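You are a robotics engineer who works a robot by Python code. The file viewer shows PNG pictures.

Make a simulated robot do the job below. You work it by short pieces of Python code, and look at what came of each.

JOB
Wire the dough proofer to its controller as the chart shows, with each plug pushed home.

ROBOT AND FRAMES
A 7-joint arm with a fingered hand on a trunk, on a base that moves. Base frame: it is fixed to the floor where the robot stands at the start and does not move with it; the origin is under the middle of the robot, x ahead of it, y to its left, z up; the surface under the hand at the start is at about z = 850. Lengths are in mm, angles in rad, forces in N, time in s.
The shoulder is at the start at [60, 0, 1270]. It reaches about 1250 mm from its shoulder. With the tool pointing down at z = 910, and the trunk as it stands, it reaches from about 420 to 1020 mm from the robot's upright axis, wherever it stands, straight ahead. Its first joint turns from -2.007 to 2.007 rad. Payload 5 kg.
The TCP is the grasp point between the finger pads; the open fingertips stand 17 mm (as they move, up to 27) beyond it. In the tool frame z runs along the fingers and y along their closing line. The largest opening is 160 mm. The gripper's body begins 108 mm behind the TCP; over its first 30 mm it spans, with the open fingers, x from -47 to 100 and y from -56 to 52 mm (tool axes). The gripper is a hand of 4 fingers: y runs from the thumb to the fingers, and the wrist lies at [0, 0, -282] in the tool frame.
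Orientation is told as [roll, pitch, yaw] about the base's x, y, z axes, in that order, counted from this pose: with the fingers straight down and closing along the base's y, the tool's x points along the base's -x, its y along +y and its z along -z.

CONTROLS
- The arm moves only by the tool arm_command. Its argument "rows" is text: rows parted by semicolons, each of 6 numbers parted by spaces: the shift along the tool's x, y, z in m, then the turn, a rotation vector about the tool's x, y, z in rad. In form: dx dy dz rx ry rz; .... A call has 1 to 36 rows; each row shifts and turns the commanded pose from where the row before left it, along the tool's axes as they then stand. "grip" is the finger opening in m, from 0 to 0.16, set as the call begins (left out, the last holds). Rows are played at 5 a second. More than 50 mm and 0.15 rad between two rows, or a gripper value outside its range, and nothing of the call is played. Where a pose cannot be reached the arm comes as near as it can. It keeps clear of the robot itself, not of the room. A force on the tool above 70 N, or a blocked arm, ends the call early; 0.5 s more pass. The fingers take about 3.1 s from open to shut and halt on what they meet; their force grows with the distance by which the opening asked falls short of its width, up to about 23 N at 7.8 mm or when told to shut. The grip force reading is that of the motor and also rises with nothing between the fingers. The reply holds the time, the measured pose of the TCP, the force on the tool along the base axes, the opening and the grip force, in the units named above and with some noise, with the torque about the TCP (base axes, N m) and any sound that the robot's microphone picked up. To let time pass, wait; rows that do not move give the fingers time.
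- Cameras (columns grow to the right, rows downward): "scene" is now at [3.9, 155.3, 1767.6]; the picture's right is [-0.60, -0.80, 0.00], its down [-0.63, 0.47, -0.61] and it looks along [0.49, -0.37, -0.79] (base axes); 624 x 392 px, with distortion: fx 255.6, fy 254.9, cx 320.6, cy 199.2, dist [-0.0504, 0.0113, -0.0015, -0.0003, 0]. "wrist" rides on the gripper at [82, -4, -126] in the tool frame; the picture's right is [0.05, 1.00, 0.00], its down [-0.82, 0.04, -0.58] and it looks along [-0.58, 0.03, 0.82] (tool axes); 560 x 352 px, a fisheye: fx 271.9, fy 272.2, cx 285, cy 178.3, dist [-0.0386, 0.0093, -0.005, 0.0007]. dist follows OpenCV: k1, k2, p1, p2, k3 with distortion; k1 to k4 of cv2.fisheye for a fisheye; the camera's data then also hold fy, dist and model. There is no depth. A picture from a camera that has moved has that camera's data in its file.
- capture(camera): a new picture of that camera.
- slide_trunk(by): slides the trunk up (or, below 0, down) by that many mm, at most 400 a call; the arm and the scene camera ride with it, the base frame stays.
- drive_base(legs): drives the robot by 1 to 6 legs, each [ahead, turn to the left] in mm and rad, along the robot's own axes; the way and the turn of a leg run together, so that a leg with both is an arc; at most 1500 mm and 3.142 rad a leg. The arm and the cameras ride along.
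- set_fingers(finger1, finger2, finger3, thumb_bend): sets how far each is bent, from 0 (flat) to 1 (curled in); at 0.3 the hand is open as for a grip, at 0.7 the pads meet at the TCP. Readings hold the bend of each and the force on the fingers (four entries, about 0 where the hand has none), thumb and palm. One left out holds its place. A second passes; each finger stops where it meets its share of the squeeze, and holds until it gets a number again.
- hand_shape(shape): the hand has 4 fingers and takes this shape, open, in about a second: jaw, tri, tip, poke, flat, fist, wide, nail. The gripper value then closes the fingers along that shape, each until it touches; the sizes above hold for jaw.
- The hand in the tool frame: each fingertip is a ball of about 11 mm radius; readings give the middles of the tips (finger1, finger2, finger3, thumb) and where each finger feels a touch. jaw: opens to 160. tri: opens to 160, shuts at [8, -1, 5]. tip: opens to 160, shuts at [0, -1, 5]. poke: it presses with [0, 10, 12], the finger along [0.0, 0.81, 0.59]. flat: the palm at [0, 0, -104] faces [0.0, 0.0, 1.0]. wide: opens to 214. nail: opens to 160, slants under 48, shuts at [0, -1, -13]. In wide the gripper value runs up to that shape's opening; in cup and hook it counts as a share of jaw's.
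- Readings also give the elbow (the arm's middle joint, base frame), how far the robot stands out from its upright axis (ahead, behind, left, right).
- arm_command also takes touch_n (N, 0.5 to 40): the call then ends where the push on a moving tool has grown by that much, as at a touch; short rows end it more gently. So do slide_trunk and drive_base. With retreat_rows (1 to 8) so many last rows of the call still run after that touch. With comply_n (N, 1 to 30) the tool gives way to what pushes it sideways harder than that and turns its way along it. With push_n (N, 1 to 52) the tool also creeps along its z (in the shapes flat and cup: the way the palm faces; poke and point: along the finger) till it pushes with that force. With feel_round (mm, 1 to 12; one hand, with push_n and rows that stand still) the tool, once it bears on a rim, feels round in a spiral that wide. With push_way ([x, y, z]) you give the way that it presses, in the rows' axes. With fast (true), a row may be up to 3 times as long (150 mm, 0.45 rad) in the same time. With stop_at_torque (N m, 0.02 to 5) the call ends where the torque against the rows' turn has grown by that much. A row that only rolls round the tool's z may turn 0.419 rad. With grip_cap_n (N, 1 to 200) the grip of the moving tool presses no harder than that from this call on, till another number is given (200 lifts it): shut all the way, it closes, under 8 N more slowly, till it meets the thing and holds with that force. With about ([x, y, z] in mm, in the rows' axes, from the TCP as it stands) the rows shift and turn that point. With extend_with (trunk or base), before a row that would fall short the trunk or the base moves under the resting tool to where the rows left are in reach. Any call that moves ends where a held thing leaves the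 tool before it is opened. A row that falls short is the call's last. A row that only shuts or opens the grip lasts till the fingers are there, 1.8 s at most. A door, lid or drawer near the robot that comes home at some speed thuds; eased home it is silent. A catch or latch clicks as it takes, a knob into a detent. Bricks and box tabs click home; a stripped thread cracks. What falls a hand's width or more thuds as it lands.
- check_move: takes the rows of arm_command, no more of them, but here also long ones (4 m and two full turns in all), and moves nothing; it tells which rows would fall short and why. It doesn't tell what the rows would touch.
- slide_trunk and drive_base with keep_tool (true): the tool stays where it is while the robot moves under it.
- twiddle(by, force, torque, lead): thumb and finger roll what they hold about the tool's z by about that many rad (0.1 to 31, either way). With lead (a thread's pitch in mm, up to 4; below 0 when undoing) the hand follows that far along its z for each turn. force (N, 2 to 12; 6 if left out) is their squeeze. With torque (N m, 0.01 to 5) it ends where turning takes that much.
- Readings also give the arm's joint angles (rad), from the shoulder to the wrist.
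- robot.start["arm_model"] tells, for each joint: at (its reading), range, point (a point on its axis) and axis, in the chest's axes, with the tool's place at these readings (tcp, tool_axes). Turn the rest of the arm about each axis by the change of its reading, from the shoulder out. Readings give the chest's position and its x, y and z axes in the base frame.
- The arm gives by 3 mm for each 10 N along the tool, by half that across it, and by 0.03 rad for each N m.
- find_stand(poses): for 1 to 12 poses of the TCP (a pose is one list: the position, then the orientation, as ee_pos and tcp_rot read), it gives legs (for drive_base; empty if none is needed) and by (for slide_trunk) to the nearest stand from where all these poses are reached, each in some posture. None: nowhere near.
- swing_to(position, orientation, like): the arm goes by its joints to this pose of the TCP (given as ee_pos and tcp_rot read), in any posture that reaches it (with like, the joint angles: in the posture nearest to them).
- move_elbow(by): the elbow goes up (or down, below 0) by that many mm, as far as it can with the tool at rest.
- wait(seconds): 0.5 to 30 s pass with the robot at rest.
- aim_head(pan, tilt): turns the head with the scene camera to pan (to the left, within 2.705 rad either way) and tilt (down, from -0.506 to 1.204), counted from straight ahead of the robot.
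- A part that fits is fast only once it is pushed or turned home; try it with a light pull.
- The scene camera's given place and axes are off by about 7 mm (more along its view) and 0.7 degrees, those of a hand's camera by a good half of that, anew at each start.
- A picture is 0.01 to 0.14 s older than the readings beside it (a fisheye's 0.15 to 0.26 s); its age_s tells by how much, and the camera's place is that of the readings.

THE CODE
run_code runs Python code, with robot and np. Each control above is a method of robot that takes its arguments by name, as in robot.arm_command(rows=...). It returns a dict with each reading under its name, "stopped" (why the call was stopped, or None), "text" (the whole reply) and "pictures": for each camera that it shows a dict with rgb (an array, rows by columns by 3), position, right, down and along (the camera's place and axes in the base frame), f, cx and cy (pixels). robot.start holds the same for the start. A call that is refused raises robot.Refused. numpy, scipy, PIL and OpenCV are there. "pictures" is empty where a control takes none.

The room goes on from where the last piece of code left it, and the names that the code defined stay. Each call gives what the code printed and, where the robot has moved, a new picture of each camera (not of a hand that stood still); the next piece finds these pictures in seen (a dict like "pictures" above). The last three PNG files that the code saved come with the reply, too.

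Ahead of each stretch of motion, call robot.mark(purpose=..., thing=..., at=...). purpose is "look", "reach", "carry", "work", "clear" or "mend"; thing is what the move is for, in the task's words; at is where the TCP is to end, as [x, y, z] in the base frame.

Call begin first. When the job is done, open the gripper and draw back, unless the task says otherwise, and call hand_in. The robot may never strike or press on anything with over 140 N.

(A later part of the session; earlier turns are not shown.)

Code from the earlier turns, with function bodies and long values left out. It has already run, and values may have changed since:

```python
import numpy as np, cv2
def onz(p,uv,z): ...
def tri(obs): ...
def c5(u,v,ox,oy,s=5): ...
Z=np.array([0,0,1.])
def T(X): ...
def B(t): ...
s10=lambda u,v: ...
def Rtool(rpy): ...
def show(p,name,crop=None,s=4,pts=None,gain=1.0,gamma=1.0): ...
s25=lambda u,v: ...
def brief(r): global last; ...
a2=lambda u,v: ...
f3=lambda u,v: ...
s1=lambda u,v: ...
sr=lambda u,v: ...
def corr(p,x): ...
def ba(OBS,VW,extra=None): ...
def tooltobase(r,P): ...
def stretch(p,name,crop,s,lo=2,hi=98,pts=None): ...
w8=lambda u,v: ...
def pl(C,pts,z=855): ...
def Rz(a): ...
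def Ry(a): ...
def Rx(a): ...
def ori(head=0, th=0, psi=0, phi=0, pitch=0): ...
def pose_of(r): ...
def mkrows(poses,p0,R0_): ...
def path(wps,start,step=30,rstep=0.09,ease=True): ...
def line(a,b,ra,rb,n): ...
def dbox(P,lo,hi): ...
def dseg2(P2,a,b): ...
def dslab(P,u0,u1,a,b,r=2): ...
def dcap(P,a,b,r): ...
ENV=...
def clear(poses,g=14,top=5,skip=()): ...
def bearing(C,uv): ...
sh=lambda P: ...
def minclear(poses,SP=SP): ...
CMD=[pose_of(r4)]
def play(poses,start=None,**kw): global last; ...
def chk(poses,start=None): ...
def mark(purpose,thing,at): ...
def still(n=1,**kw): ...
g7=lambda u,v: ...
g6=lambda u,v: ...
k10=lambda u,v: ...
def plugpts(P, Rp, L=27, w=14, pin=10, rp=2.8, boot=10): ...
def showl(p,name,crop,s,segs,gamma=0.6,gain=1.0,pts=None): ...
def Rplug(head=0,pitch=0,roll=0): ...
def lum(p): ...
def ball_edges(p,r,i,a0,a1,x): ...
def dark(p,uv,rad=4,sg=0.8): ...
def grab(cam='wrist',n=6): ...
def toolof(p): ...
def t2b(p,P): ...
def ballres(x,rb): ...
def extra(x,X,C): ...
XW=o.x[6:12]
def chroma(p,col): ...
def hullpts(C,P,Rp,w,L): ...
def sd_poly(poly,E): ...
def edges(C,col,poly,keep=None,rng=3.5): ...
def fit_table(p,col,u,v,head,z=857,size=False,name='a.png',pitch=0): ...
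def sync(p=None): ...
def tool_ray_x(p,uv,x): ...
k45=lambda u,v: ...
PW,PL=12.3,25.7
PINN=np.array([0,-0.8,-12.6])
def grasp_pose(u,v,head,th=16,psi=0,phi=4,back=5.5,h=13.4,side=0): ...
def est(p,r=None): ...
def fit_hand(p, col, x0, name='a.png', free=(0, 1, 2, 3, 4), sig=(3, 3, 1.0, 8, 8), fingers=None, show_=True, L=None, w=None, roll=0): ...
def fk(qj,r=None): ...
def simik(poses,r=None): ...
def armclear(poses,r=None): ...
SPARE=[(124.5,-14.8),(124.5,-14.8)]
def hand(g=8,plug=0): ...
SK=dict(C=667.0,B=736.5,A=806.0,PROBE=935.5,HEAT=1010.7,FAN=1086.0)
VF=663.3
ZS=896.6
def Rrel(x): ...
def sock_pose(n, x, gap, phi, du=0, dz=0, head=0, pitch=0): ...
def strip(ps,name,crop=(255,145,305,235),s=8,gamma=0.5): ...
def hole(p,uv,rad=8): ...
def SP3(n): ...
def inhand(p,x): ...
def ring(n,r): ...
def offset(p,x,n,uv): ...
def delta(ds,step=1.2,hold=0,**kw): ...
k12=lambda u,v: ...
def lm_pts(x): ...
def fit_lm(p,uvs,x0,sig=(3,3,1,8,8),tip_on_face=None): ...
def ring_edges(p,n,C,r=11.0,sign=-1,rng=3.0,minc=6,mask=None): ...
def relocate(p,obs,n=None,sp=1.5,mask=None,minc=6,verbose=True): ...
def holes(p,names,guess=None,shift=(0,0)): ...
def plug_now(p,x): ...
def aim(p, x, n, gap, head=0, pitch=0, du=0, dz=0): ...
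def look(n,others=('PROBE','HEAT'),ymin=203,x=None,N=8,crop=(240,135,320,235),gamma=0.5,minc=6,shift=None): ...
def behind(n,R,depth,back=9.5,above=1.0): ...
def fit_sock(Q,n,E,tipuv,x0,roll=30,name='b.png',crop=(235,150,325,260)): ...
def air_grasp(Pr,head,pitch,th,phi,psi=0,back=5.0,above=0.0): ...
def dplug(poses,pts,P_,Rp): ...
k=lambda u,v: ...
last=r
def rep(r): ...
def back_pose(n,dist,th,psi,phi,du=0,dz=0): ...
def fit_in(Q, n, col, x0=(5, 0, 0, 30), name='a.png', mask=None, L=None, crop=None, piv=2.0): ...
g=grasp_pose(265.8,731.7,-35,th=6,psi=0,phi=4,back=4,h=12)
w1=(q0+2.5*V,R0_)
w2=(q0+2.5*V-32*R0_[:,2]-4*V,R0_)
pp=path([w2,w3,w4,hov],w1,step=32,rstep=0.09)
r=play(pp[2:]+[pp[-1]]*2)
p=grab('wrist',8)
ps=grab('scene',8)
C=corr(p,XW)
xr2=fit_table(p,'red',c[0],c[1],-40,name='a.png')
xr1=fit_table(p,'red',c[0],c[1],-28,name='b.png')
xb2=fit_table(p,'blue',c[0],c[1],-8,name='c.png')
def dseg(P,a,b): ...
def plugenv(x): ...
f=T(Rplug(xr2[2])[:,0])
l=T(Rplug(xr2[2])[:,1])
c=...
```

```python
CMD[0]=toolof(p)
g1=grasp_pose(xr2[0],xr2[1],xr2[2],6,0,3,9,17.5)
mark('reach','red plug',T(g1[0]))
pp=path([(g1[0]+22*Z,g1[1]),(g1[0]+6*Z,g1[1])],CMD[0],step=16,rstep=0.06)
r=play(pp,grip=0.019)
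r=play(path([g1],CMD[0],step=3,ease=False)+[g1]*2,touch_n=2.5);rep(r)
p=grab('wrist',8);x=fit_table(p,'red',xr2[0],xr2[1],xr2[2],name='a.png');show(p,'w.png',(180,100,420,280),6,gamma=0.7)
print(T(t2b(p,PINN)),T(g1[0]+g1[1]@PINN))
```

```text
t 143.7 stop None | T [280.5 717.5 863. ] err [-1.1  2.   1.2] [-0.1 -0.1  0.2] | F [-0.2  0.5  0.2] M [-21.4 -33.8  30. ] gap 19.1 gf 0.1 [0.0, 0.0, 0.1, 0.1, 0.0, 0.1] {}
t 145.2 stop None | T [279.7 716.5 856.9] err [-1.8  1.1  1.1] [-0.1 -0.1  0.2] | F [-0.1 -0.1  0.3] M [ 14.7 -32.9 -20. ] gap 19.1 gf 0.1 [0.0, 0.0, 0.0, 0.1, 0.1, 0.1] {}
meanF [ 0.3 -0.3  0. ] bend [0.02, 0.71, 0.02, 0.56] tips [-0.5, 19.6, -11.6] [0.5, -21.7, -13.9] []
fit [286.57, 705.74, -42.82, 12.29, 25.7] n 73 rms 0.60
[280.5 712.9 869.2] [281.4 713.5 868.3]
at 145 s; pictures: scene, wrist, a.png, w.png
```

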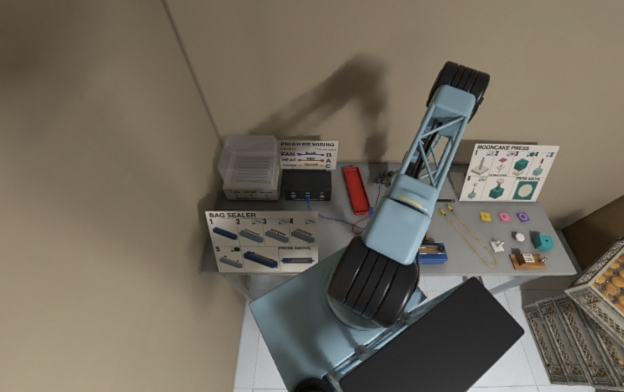

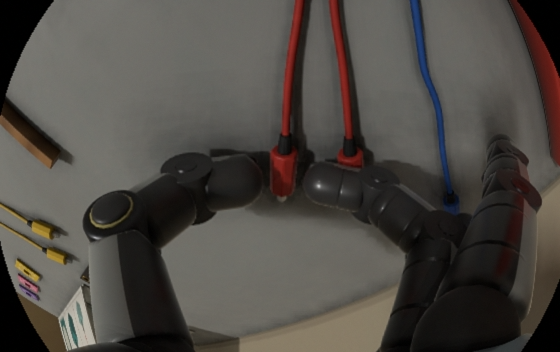

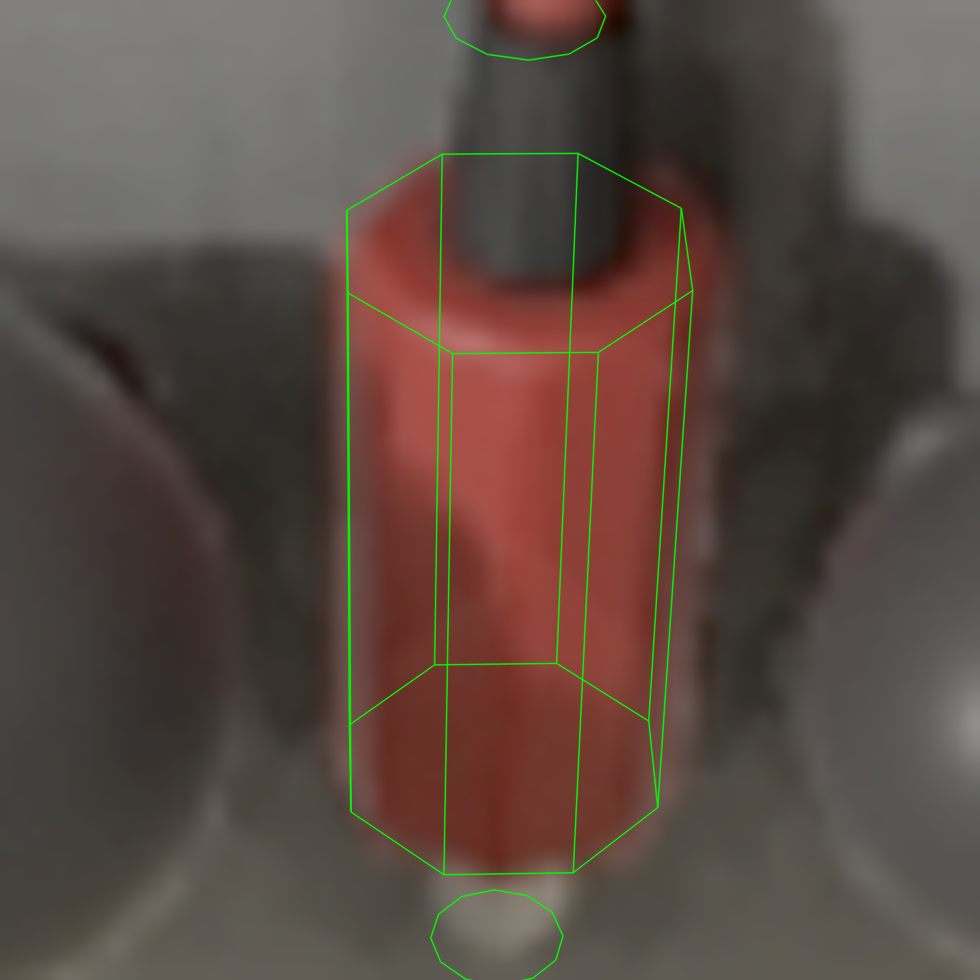

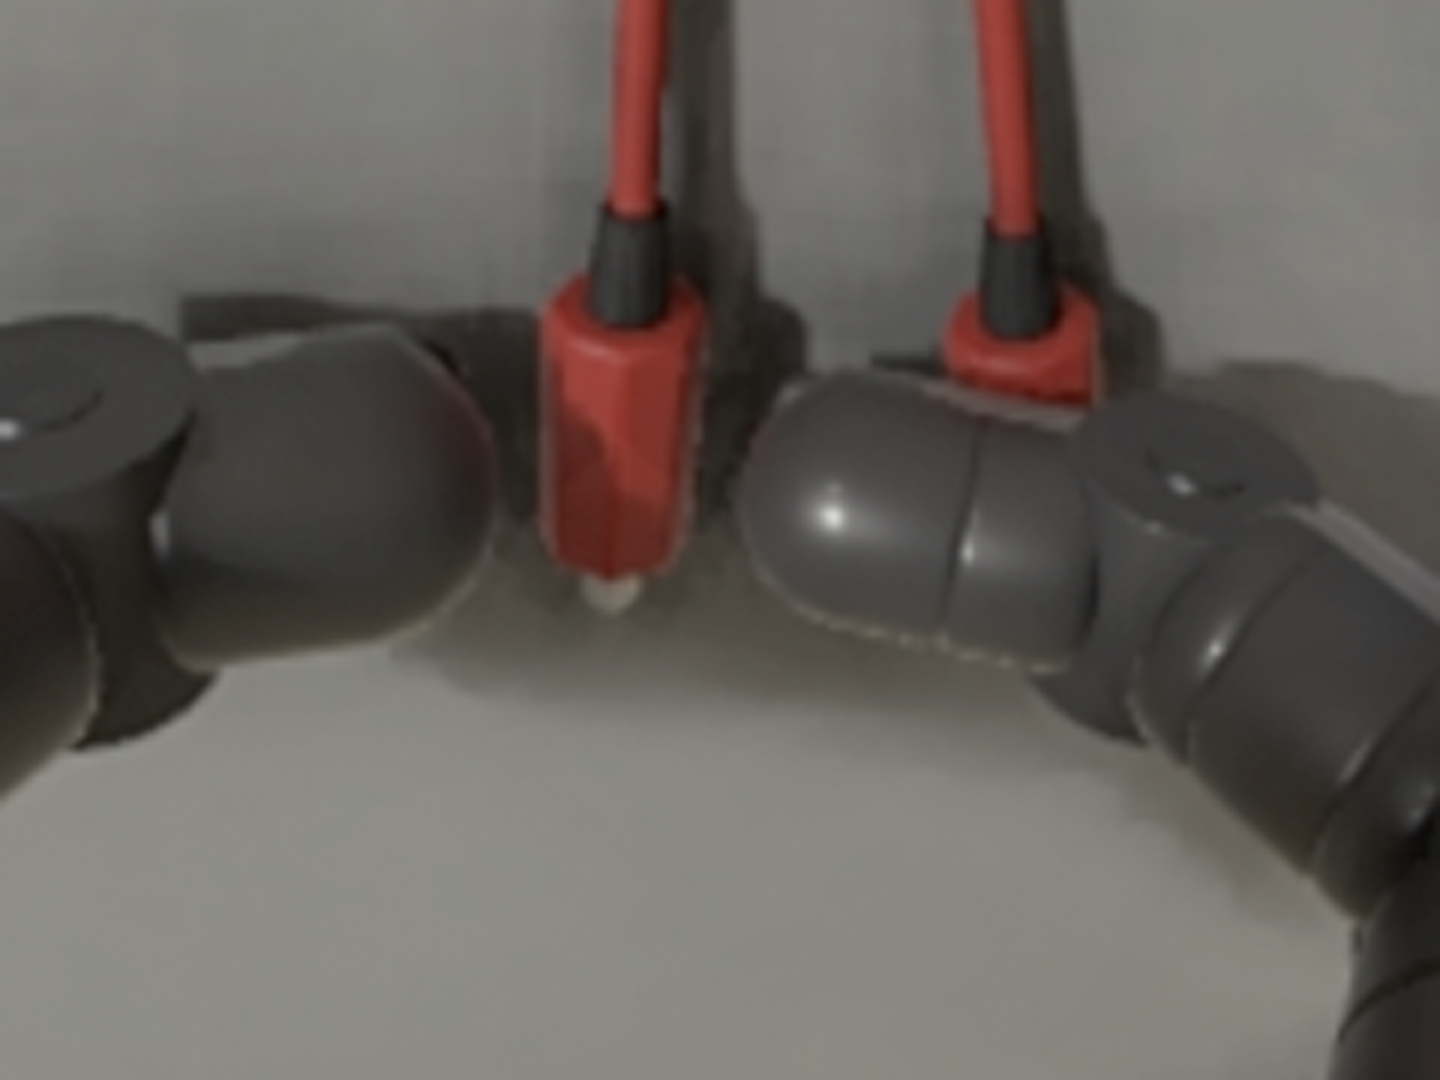

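```python
fB=Rplug(xr2[2])[:,0];lB=Rplug(xr2[2])[:,1]
q,R=CMD[0]
e=(q-25*lB-3*fB-2*Z,R)
mark('carry','red plug, drawn clear of its neighbour',T(e[0]))
pp=path([(q-3*lB-0.5*Z,R),e],CMD[0],step=6)
r=play([CMD[0]]+pp+[e],grip=0.0095,grip_cap_n=3);rep(r)
p=grab('wrist',8);c=xr2[:2]-25*l[:2]-3*f[:2];x=fit_table(p,'red',c[0],c[1],xr2[2],name='a.png');show(p,'w.png',(180,100,420,280),6,gamma=0.7)
print(T(t2b(p,PINN)))
```

```text
t 148.4 stop None | T [263.2 696.7 853.8] err [-2.6  0.9 -0. ] [-0.1 -0.1  0.2] | F [-0.1  0.6  0.9] M [22.2 -2.2 10. ] gap 10.5 gf 0.1 [0.1, 0.1, 0.1, 0.0, 0.0, 0.1] {}
meanF None bend [0.01, 0.72, 0.01, 0.58] tips [-0.1, 15.1, -12.0] [0.1, -17.8, -14.2] []
fit [271.31, 689.64, -47.22, 12.07, 25.7] n 71 rms 1.20
[264.6 695.2 867.2]
at 148 s; pictures: scene, wrist, a.png, w.png
```

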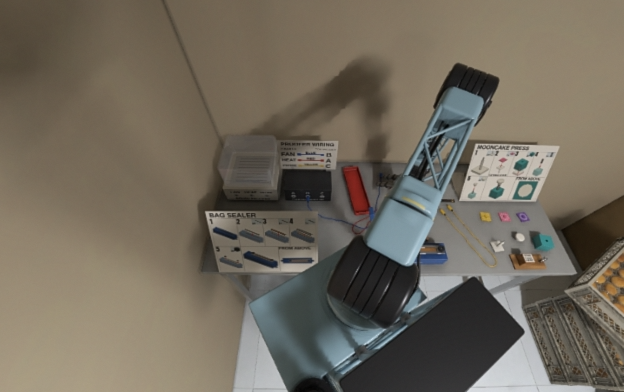

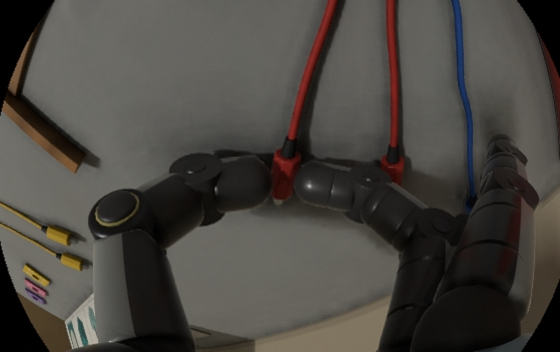

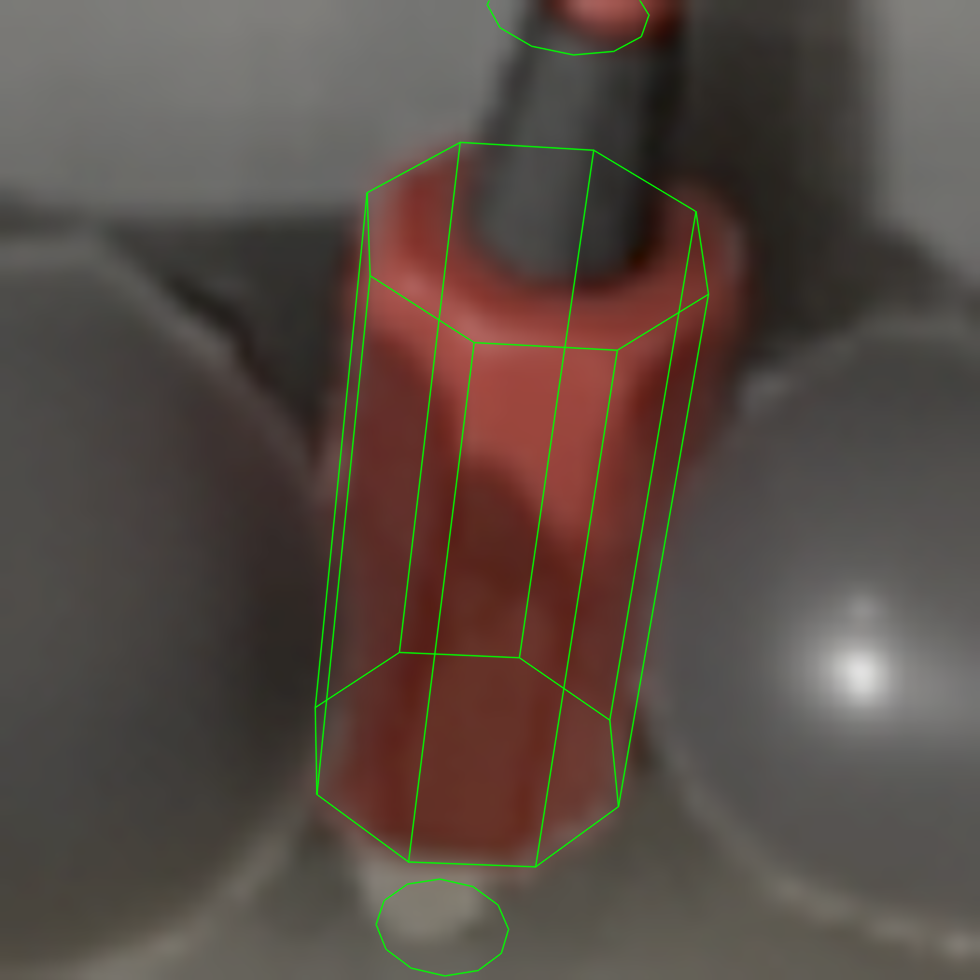

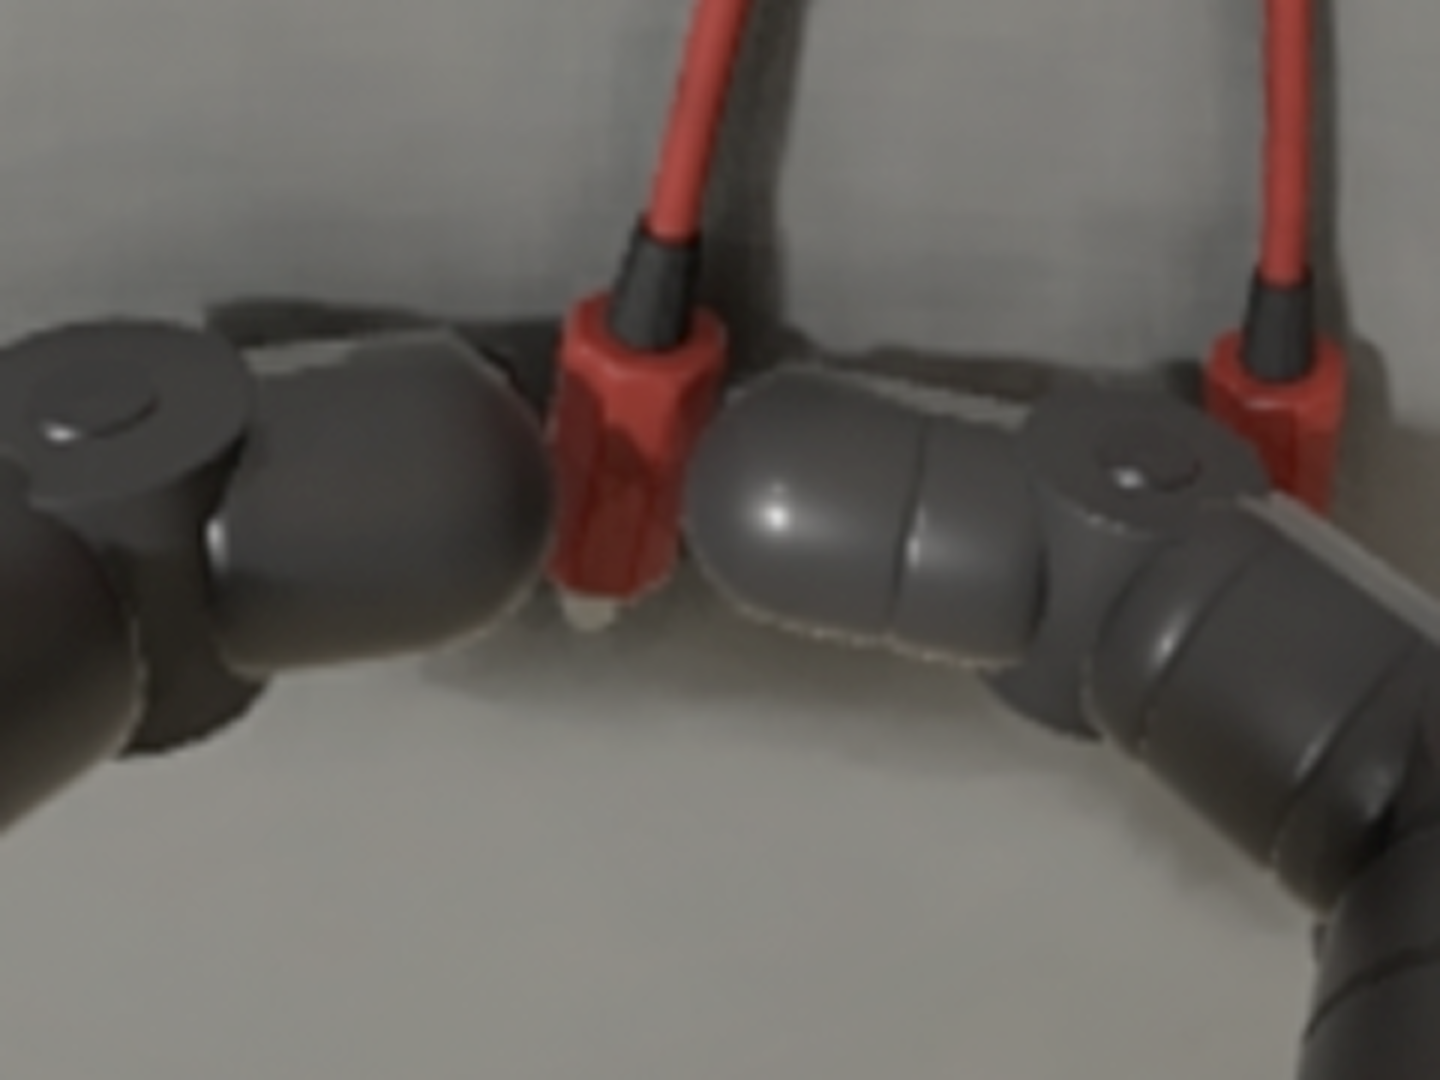

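```python
CMD[0]=toolof(p)
x2=np.array([271.6,689.8,-49.5])
g2=grasp_pose(x2[0],x2[1],x2[2],5,5,2.5,4.5,13.5)
mark('reach','red plug',T(g2[0]))
pp=path([g2,(g2[0]-5*Z,g2[1])],CMD[0],step=1.8,ease=False);print(len(pp))
r=play([CMD[0]]+pp+[pp[-1]],grip=0.018,touch_n=2.5);rep(r)
p=grab('wrist',8);x=fit_table(p,'red',*x2,name='a.png');show(p,'w.png',(180,100,420,280),6,gamma=0.7)
print(T(t2b(p,PINN)))
```

```text
6
t 150.7 stop stopped in row 8: the force on the tool changed by as much as was asked; the commanded pose now lies on the row's line, as far along as the tool got | T [266.1 693.6 849.5] err [-2.5 -0.6  2.7] [-0.1 -0.2  0.2] | F [0.6 0.1 1.1] M [ 16.9 -10.7  30. ] gap 18.4 gf 0.0 [0.0, 0.0, 0.1, 0.0, 1.2, 0.0] {'touch': [None, None, None, [1.2, -20.3, -2.3]]}
meanF None bend [0.01, 0.71, 0.02, 0.56] tips [-0.1, 19.0, -11.7] [0.0, -21.4, -14.2] []
fit [271.58, 690.46, -48.87, 12.29, 25.7] n 74 rms 0.71
[267.7 692.4 861. ]
at 151 s; pictures: scene, wrist, a.png, w.png
```

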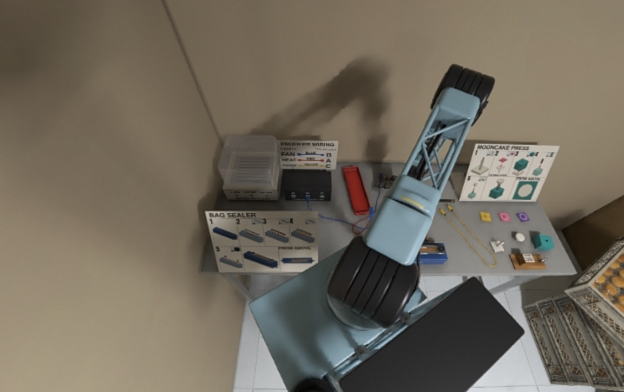

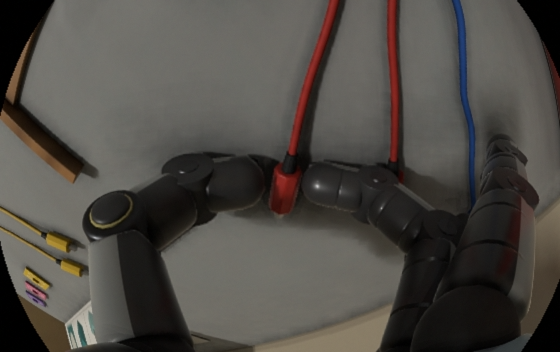

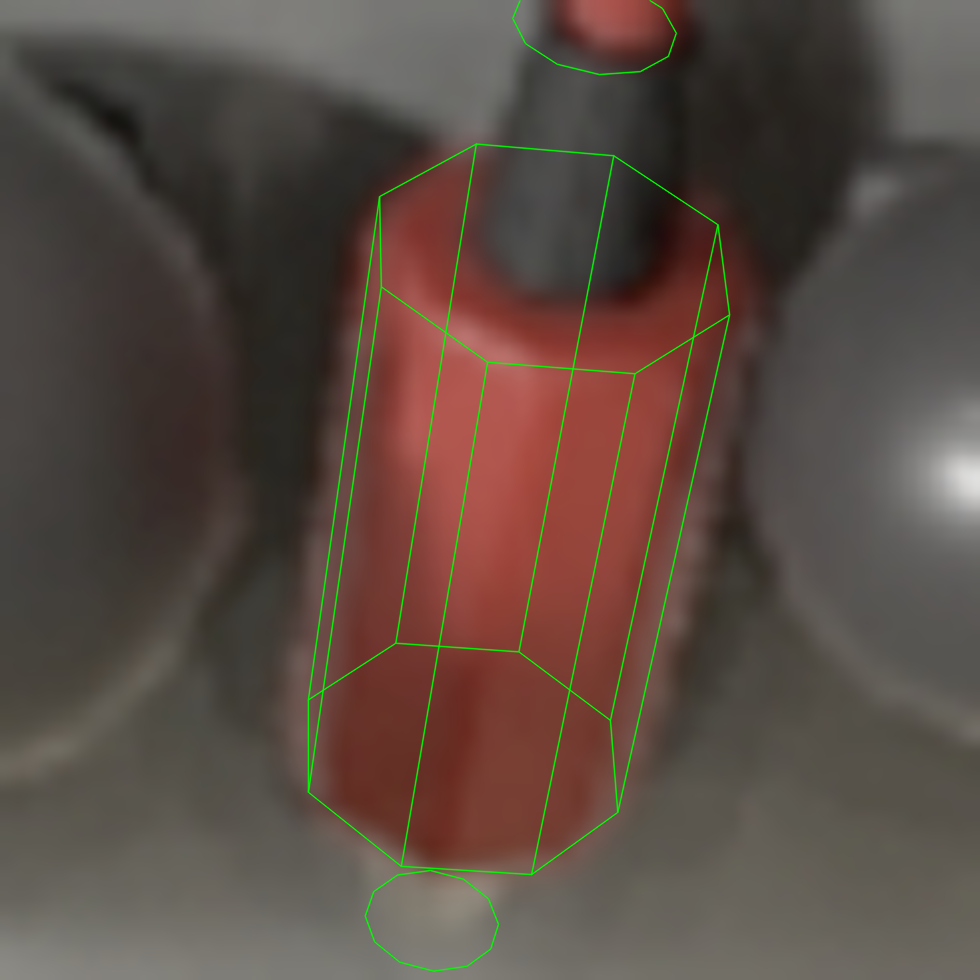

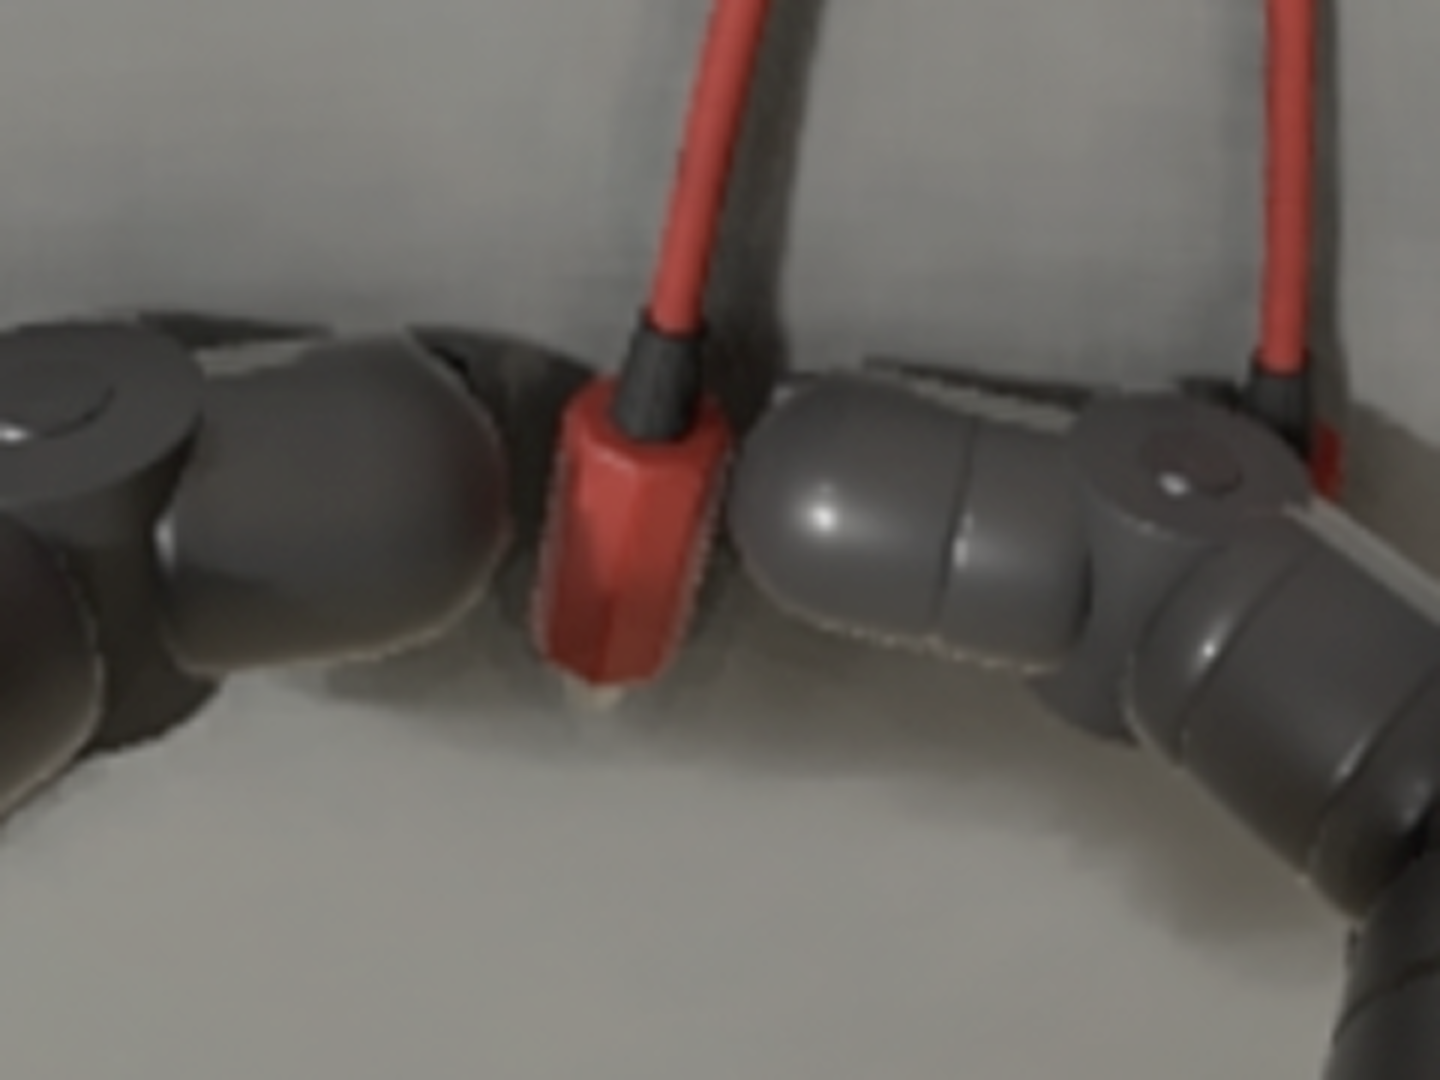

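```python
r=still(4,grip=0.0,grip_cap_n=6,push_n=3);rep(r);print(r['fingertips'])
p=grab('wrist',6);CMD[0]=toolof(p)
x_,P_,Rp=fit_hand(p,'red',[4.3,-2,-8.5,5,5],name='a.png');show(p,'w.png',(180,100,420,280),6,gamma=0.7)
```

```text
t 152.9 stop None | T [268.7 695.1 850. ] err [2.6 1.4 0.5] [-0.8  0.8 -0. ] | F [1.8 1.9 5.8] M [-427.8  483.5  -30. ] gap 9.2 gf 6.4 [1.9, 3.9, 1.7, 0.1, 4.0, 0.0] {'touch': [[30.9, 111.0, 4.0], [1.2, 6.3, -9.4], [-28.5, 102.7, 10.7], [-0.5, -7.7, -10.9]]}
meanF [2.4 1.3 4.7] bend [0.13, 0.73, 0.19, 0.58] tips [-0.1, 14.0, -11.6] [0.1, -16.7, -13.2] []
[[29.1, 111.6, -5.0], [-0.1, 14.0, -11.6], [-30.5, 104.2, 1.1], [0.1, -16.7, -13.2]]
hand fit [4.45, -1.22, -8.63, 5.75, 4.14] +- [1.4 0.5 1.  1.3 3.7] n 28 rms 0.33
at 153 s; pictures: scene, wrist, a.png, w.png
```

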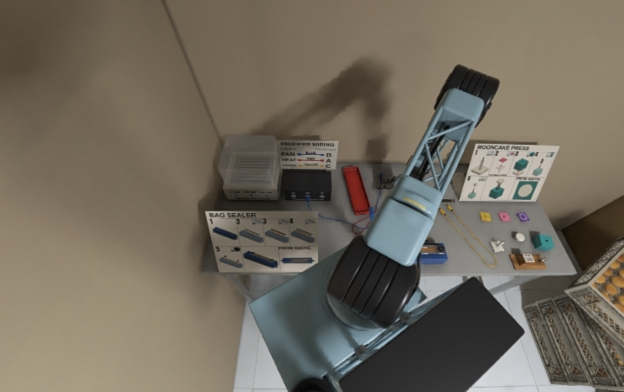

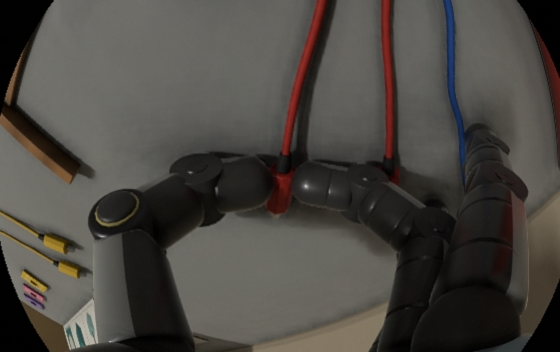

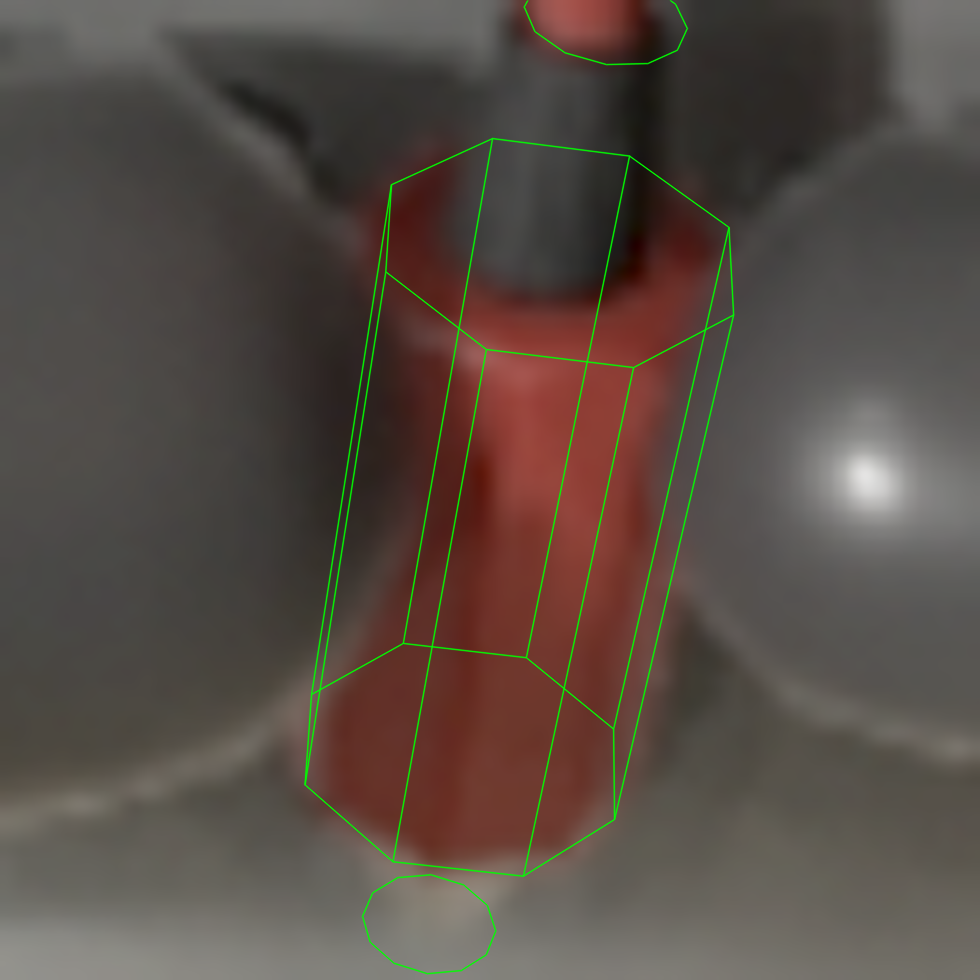

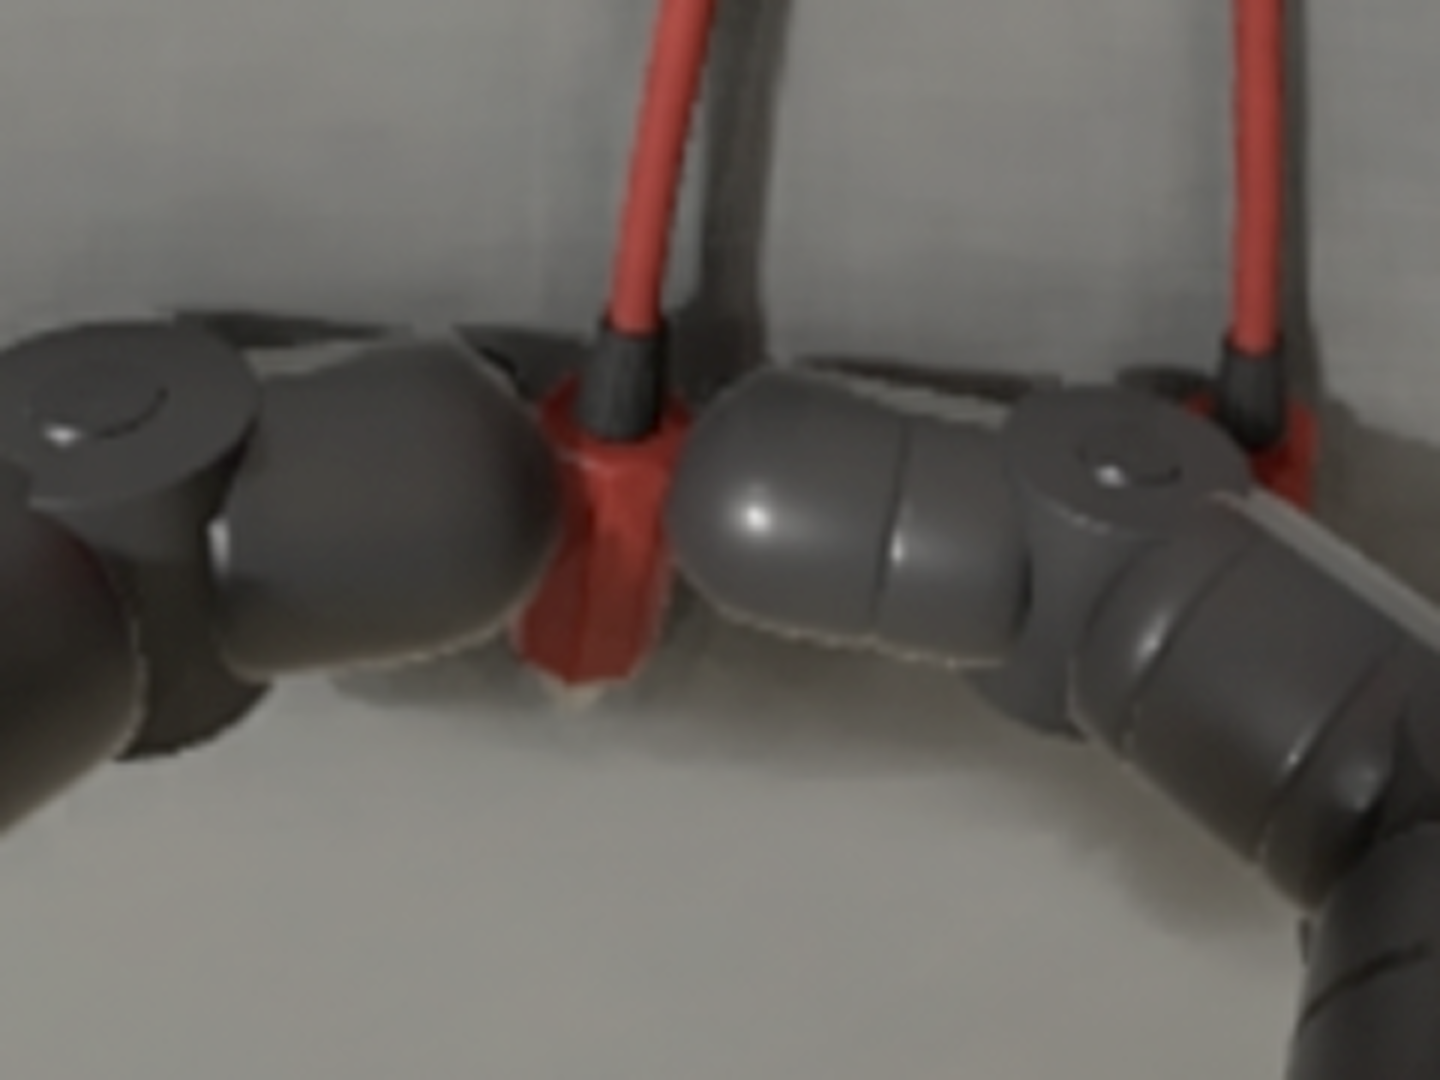

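```python
del ENV['r1'],ENV['b2']
def sockplug(n):
    a=np.array([SK[n],VF,ZS]);e=np.array([0,-1.,0])
    return lambda P:np.minimum(np.minimum(dseg(P,a,a+(PL-3)*e)-6.6,dseg(P,a,a+(PL+10)*e)-3.2),dseg(P,a+(PL+10)*e,a+(PL+40)*e-[0,0,12])-2.3)
ENV['pB']=sockplug('B')
q,R=CMD[0]
mark('carry','red plug to socket A',[808,630,890])
w1=(q+28*Z,R);w2=(q+B([18,-25,62]),ori(-38,5,5,2.5))
pp=path([w1,w2],CMD[0],step=12);print(len(pp))
r=play(pp[:4])
r=play(pp[4:]+[pp[-1]]*2,grip=0.0,grip_cap_n=16);rep(r);print(r['fingertips'])
p=grab('wrist',6)
x_,P_,Rp=fit_hand(p,'red',x_,name='a.png');show(p,'w.png',(180,100,420,280),6,gamma=0.7)
```

```text
9
t 154.2 stop None | T [267.7 693.2 880.6] err [-2.4 -2.4 -2.2] [ 0.8 -1.   0. ] | F [0.4 0.1 0.1] M [ 20.  -24.5 -10. ] gap 9.2 gf 5.9 [0.0, 4.0, 0.0, 0.0, 4.0, 0.0] {'touch': [None, [1.5, 5.4, -10.0], None, [-0.9, -6.6, -11.2]]}
t 155.7 stop None | T [285.5 670.4 911.1] err [-2.4 -0.5 -2.2] [ 0.8 -0.7  0.2] | F [-0.8 -0.3 -1.2] M [  7.6  30.7 -10. ] gap 7.0 gf 16.1 [0.0, 12.0, 0.0, 0.0, 12.0, 0.0] {'touch': [None, [1.0, 5.9, -9.9], None, [-0.6, -6.8, -11.4]]}
meanF [-0.  -0.1  0. ] bend [0.27, 0.74, 0.27, 0.59] tips [0.1, 12.9, -12.4] [-0.1, -15.7, -14.9] []
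[[29.5, 94.8, 4.6], [0.1, 12.9, -12.4], [-29.6, 93.9, 4.5], [-0.1, -15.7, -14.9]]
hand fit [2.21, -3.02, -8.27, 1.62, 10.06] +- [2.1 0.6 1.1 1.7 5.1] n 24 rms 0.41
at 156 s; pictures: scene, wrist, a.png, w.png
```

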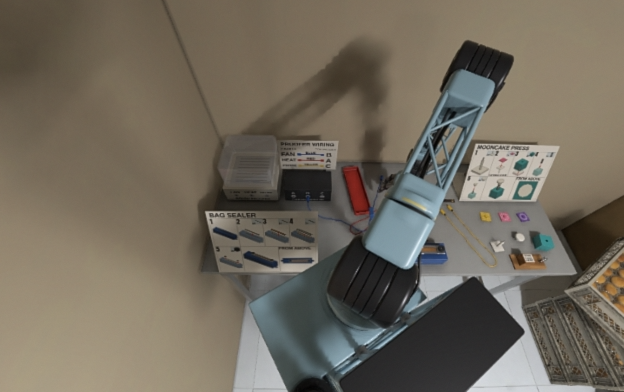

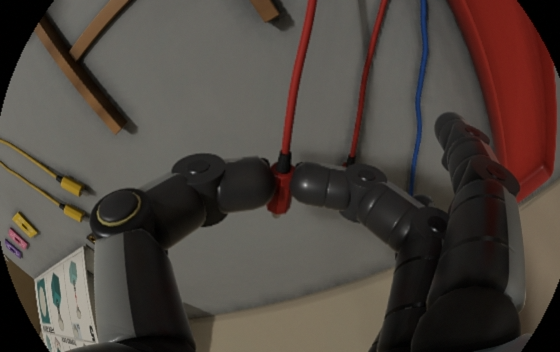

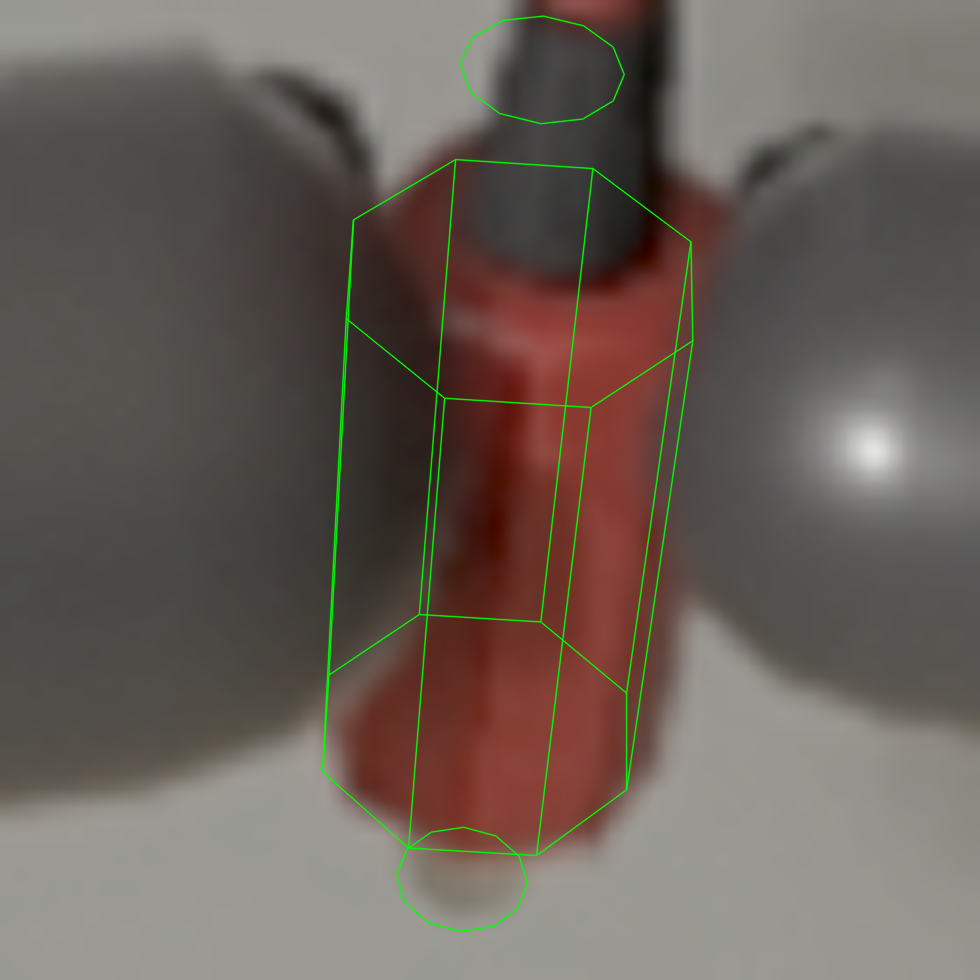

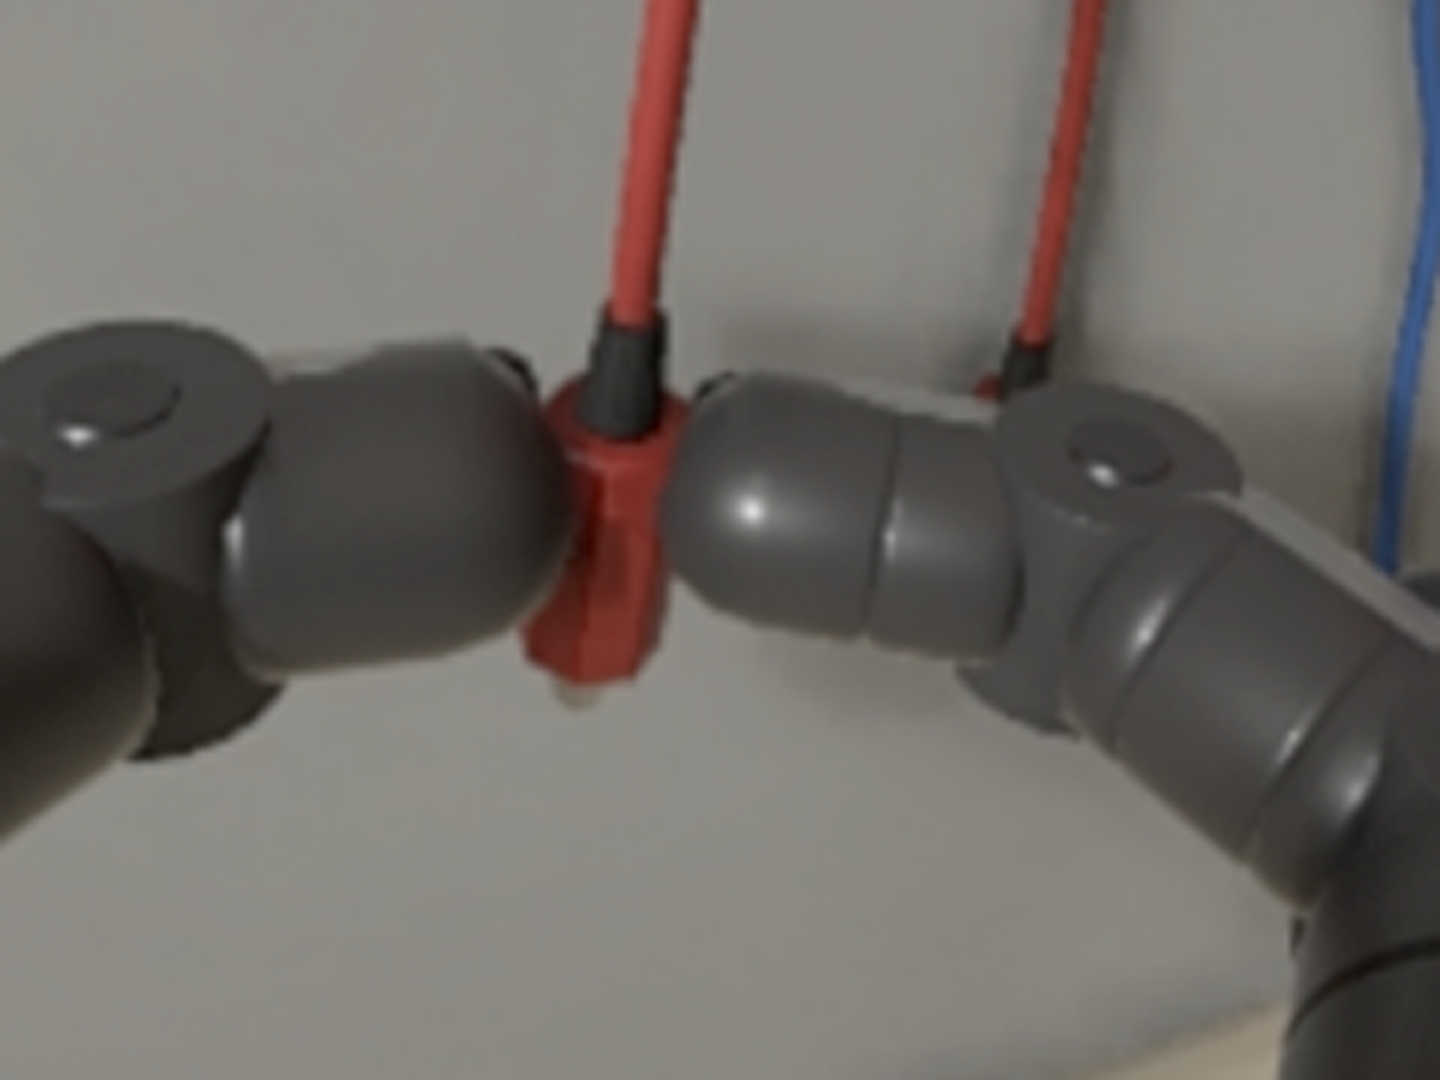

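```python
uv=[c5(618,413,180,100,6),c5(610,460,180,100,6),c5(582,688,180,100,6),c5(576,691,180,100,6),c5(634,317,180,100,6)]
xh=fit_lm(p,uv,[4.4,-1.3,-9.0,5,5],sig=(2,2,0.7,8,3))
showl(corr(p,XW),'a.png',np.array((245,140,320,230)),11,plugpts(*inhand(p,xh),L=PL,w=PW,rp=2.0),gamma=0.6)
```

```text
lm [6.72, -1.94, -9.57, 3.66, 4.92] +- [0.5 0.1 0.7 0.4 0.6] res [-0.3  2.6  0.9 -1.6  0.2 -2.9 -0.3  1.8 -0.5  0.1]
at 156 s; pictures: a.png
```

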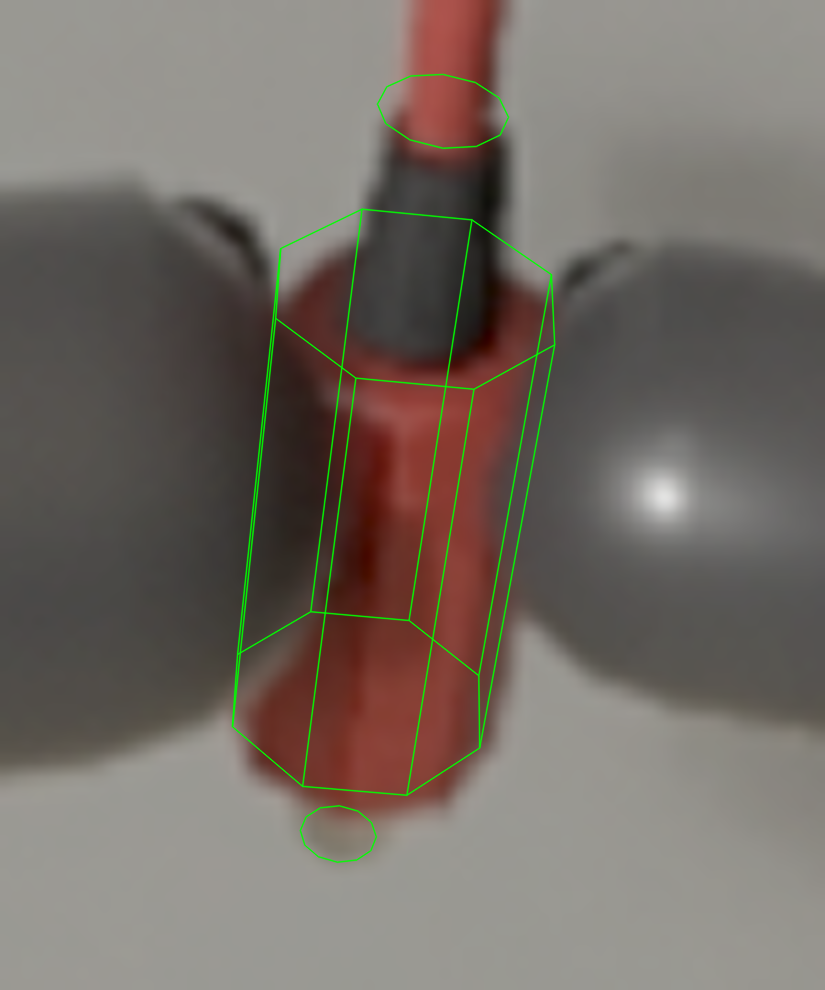

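```python
uv=[c5(616,441,180,100,6),c5(612,460,180,100,6),c5(588,688,180,100,6),c5(573,708,180,100,6),c5(633,327,180,100,6)]
xh=fit_lm(p,uv,[4.4,-1.3,-9.0,5,5],sig=(2,2,0.7,8,3))
showl(corr(p,XW),'a.png',np.array((245,140,320,230)),11,plugpts(*inhand(p,xh),L=PL,w=PW,rp=2.0),gamma=0.6)
for sp in ((94,4.5),(129,-19)):
  SPARE[:]=[sp,sp]
  for head,pitch,phi in ((3,2,3),(5,2,3),(6,3,0),(4,3,8)):
    print(sp,head,pitch,phi,clear([sock_pose('A',xh,5,phi,head=head,pitch=pitch)],7,5))
```

```text
lm [5.36, -1.87, -9.2, 3.53, 4.21] +- [0.5 0.1 0.7 0.4 0.6] res [ 0.  -0.2  0.6  0.2 -0.7 -1.1  0.4  0.8 -0.3  0.3]
(94, 4.5) 3 2 3 ['f3/prf -6@0', 'th/pB 6@0', 'th/ctrl 8@0', 'f3/ctrl 13@0', 'f2/ctrl 16@0']
(94, 4.5) 5 2 3 ['f3/prf -2@0', 'th/ctrl 6@0', 'th/pB 6@0', 'f3/ctrl 14@0', 'f2/ctrl 17@0']
(94, 4.5) 6 3 0 ['f3/prf -1@0', 'th/ctrl 5@0', 'th/pB 8@0', 'f3/ctrl 16@0', 'f1/table 16@0']
(94, 4.5) 4 3 8 ['f3/prf -4@0', 'th/pB 2@0', 'th/ctrl 7@0', 'f3/ctrl 13@0', 'f2/ctrl 17@0']
(129, -19) 3 2 3 ['f3/prf -0@0', 'th/pB 6@0', 'th/ctrl 8@0', 'f3/hood 16@0', 'f2/ctrl 16@0']
(129, -19) 5 2 3 ['f3/prf 3@0', 'th/ctrl 6@0', 'th/pB 6@0', 'f2/ctrl 17@0', 'f3/hood 19@0']
(129, -19) 6 3 0 ['f3/prf 5@0', 'th/ctrl 5@0', 'th/pB 8@0', 'f2/ctrl 17@0', 'f3/hood 22@0']
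(129, -19) 4 3 8 ['th/pB 2@0', 'f3/prf 3@0', 'th/ctrl 7@0', 'f2/ctrl 17@0', 'f3/hood 19@0']
at 156 s; pictures: a.png
```

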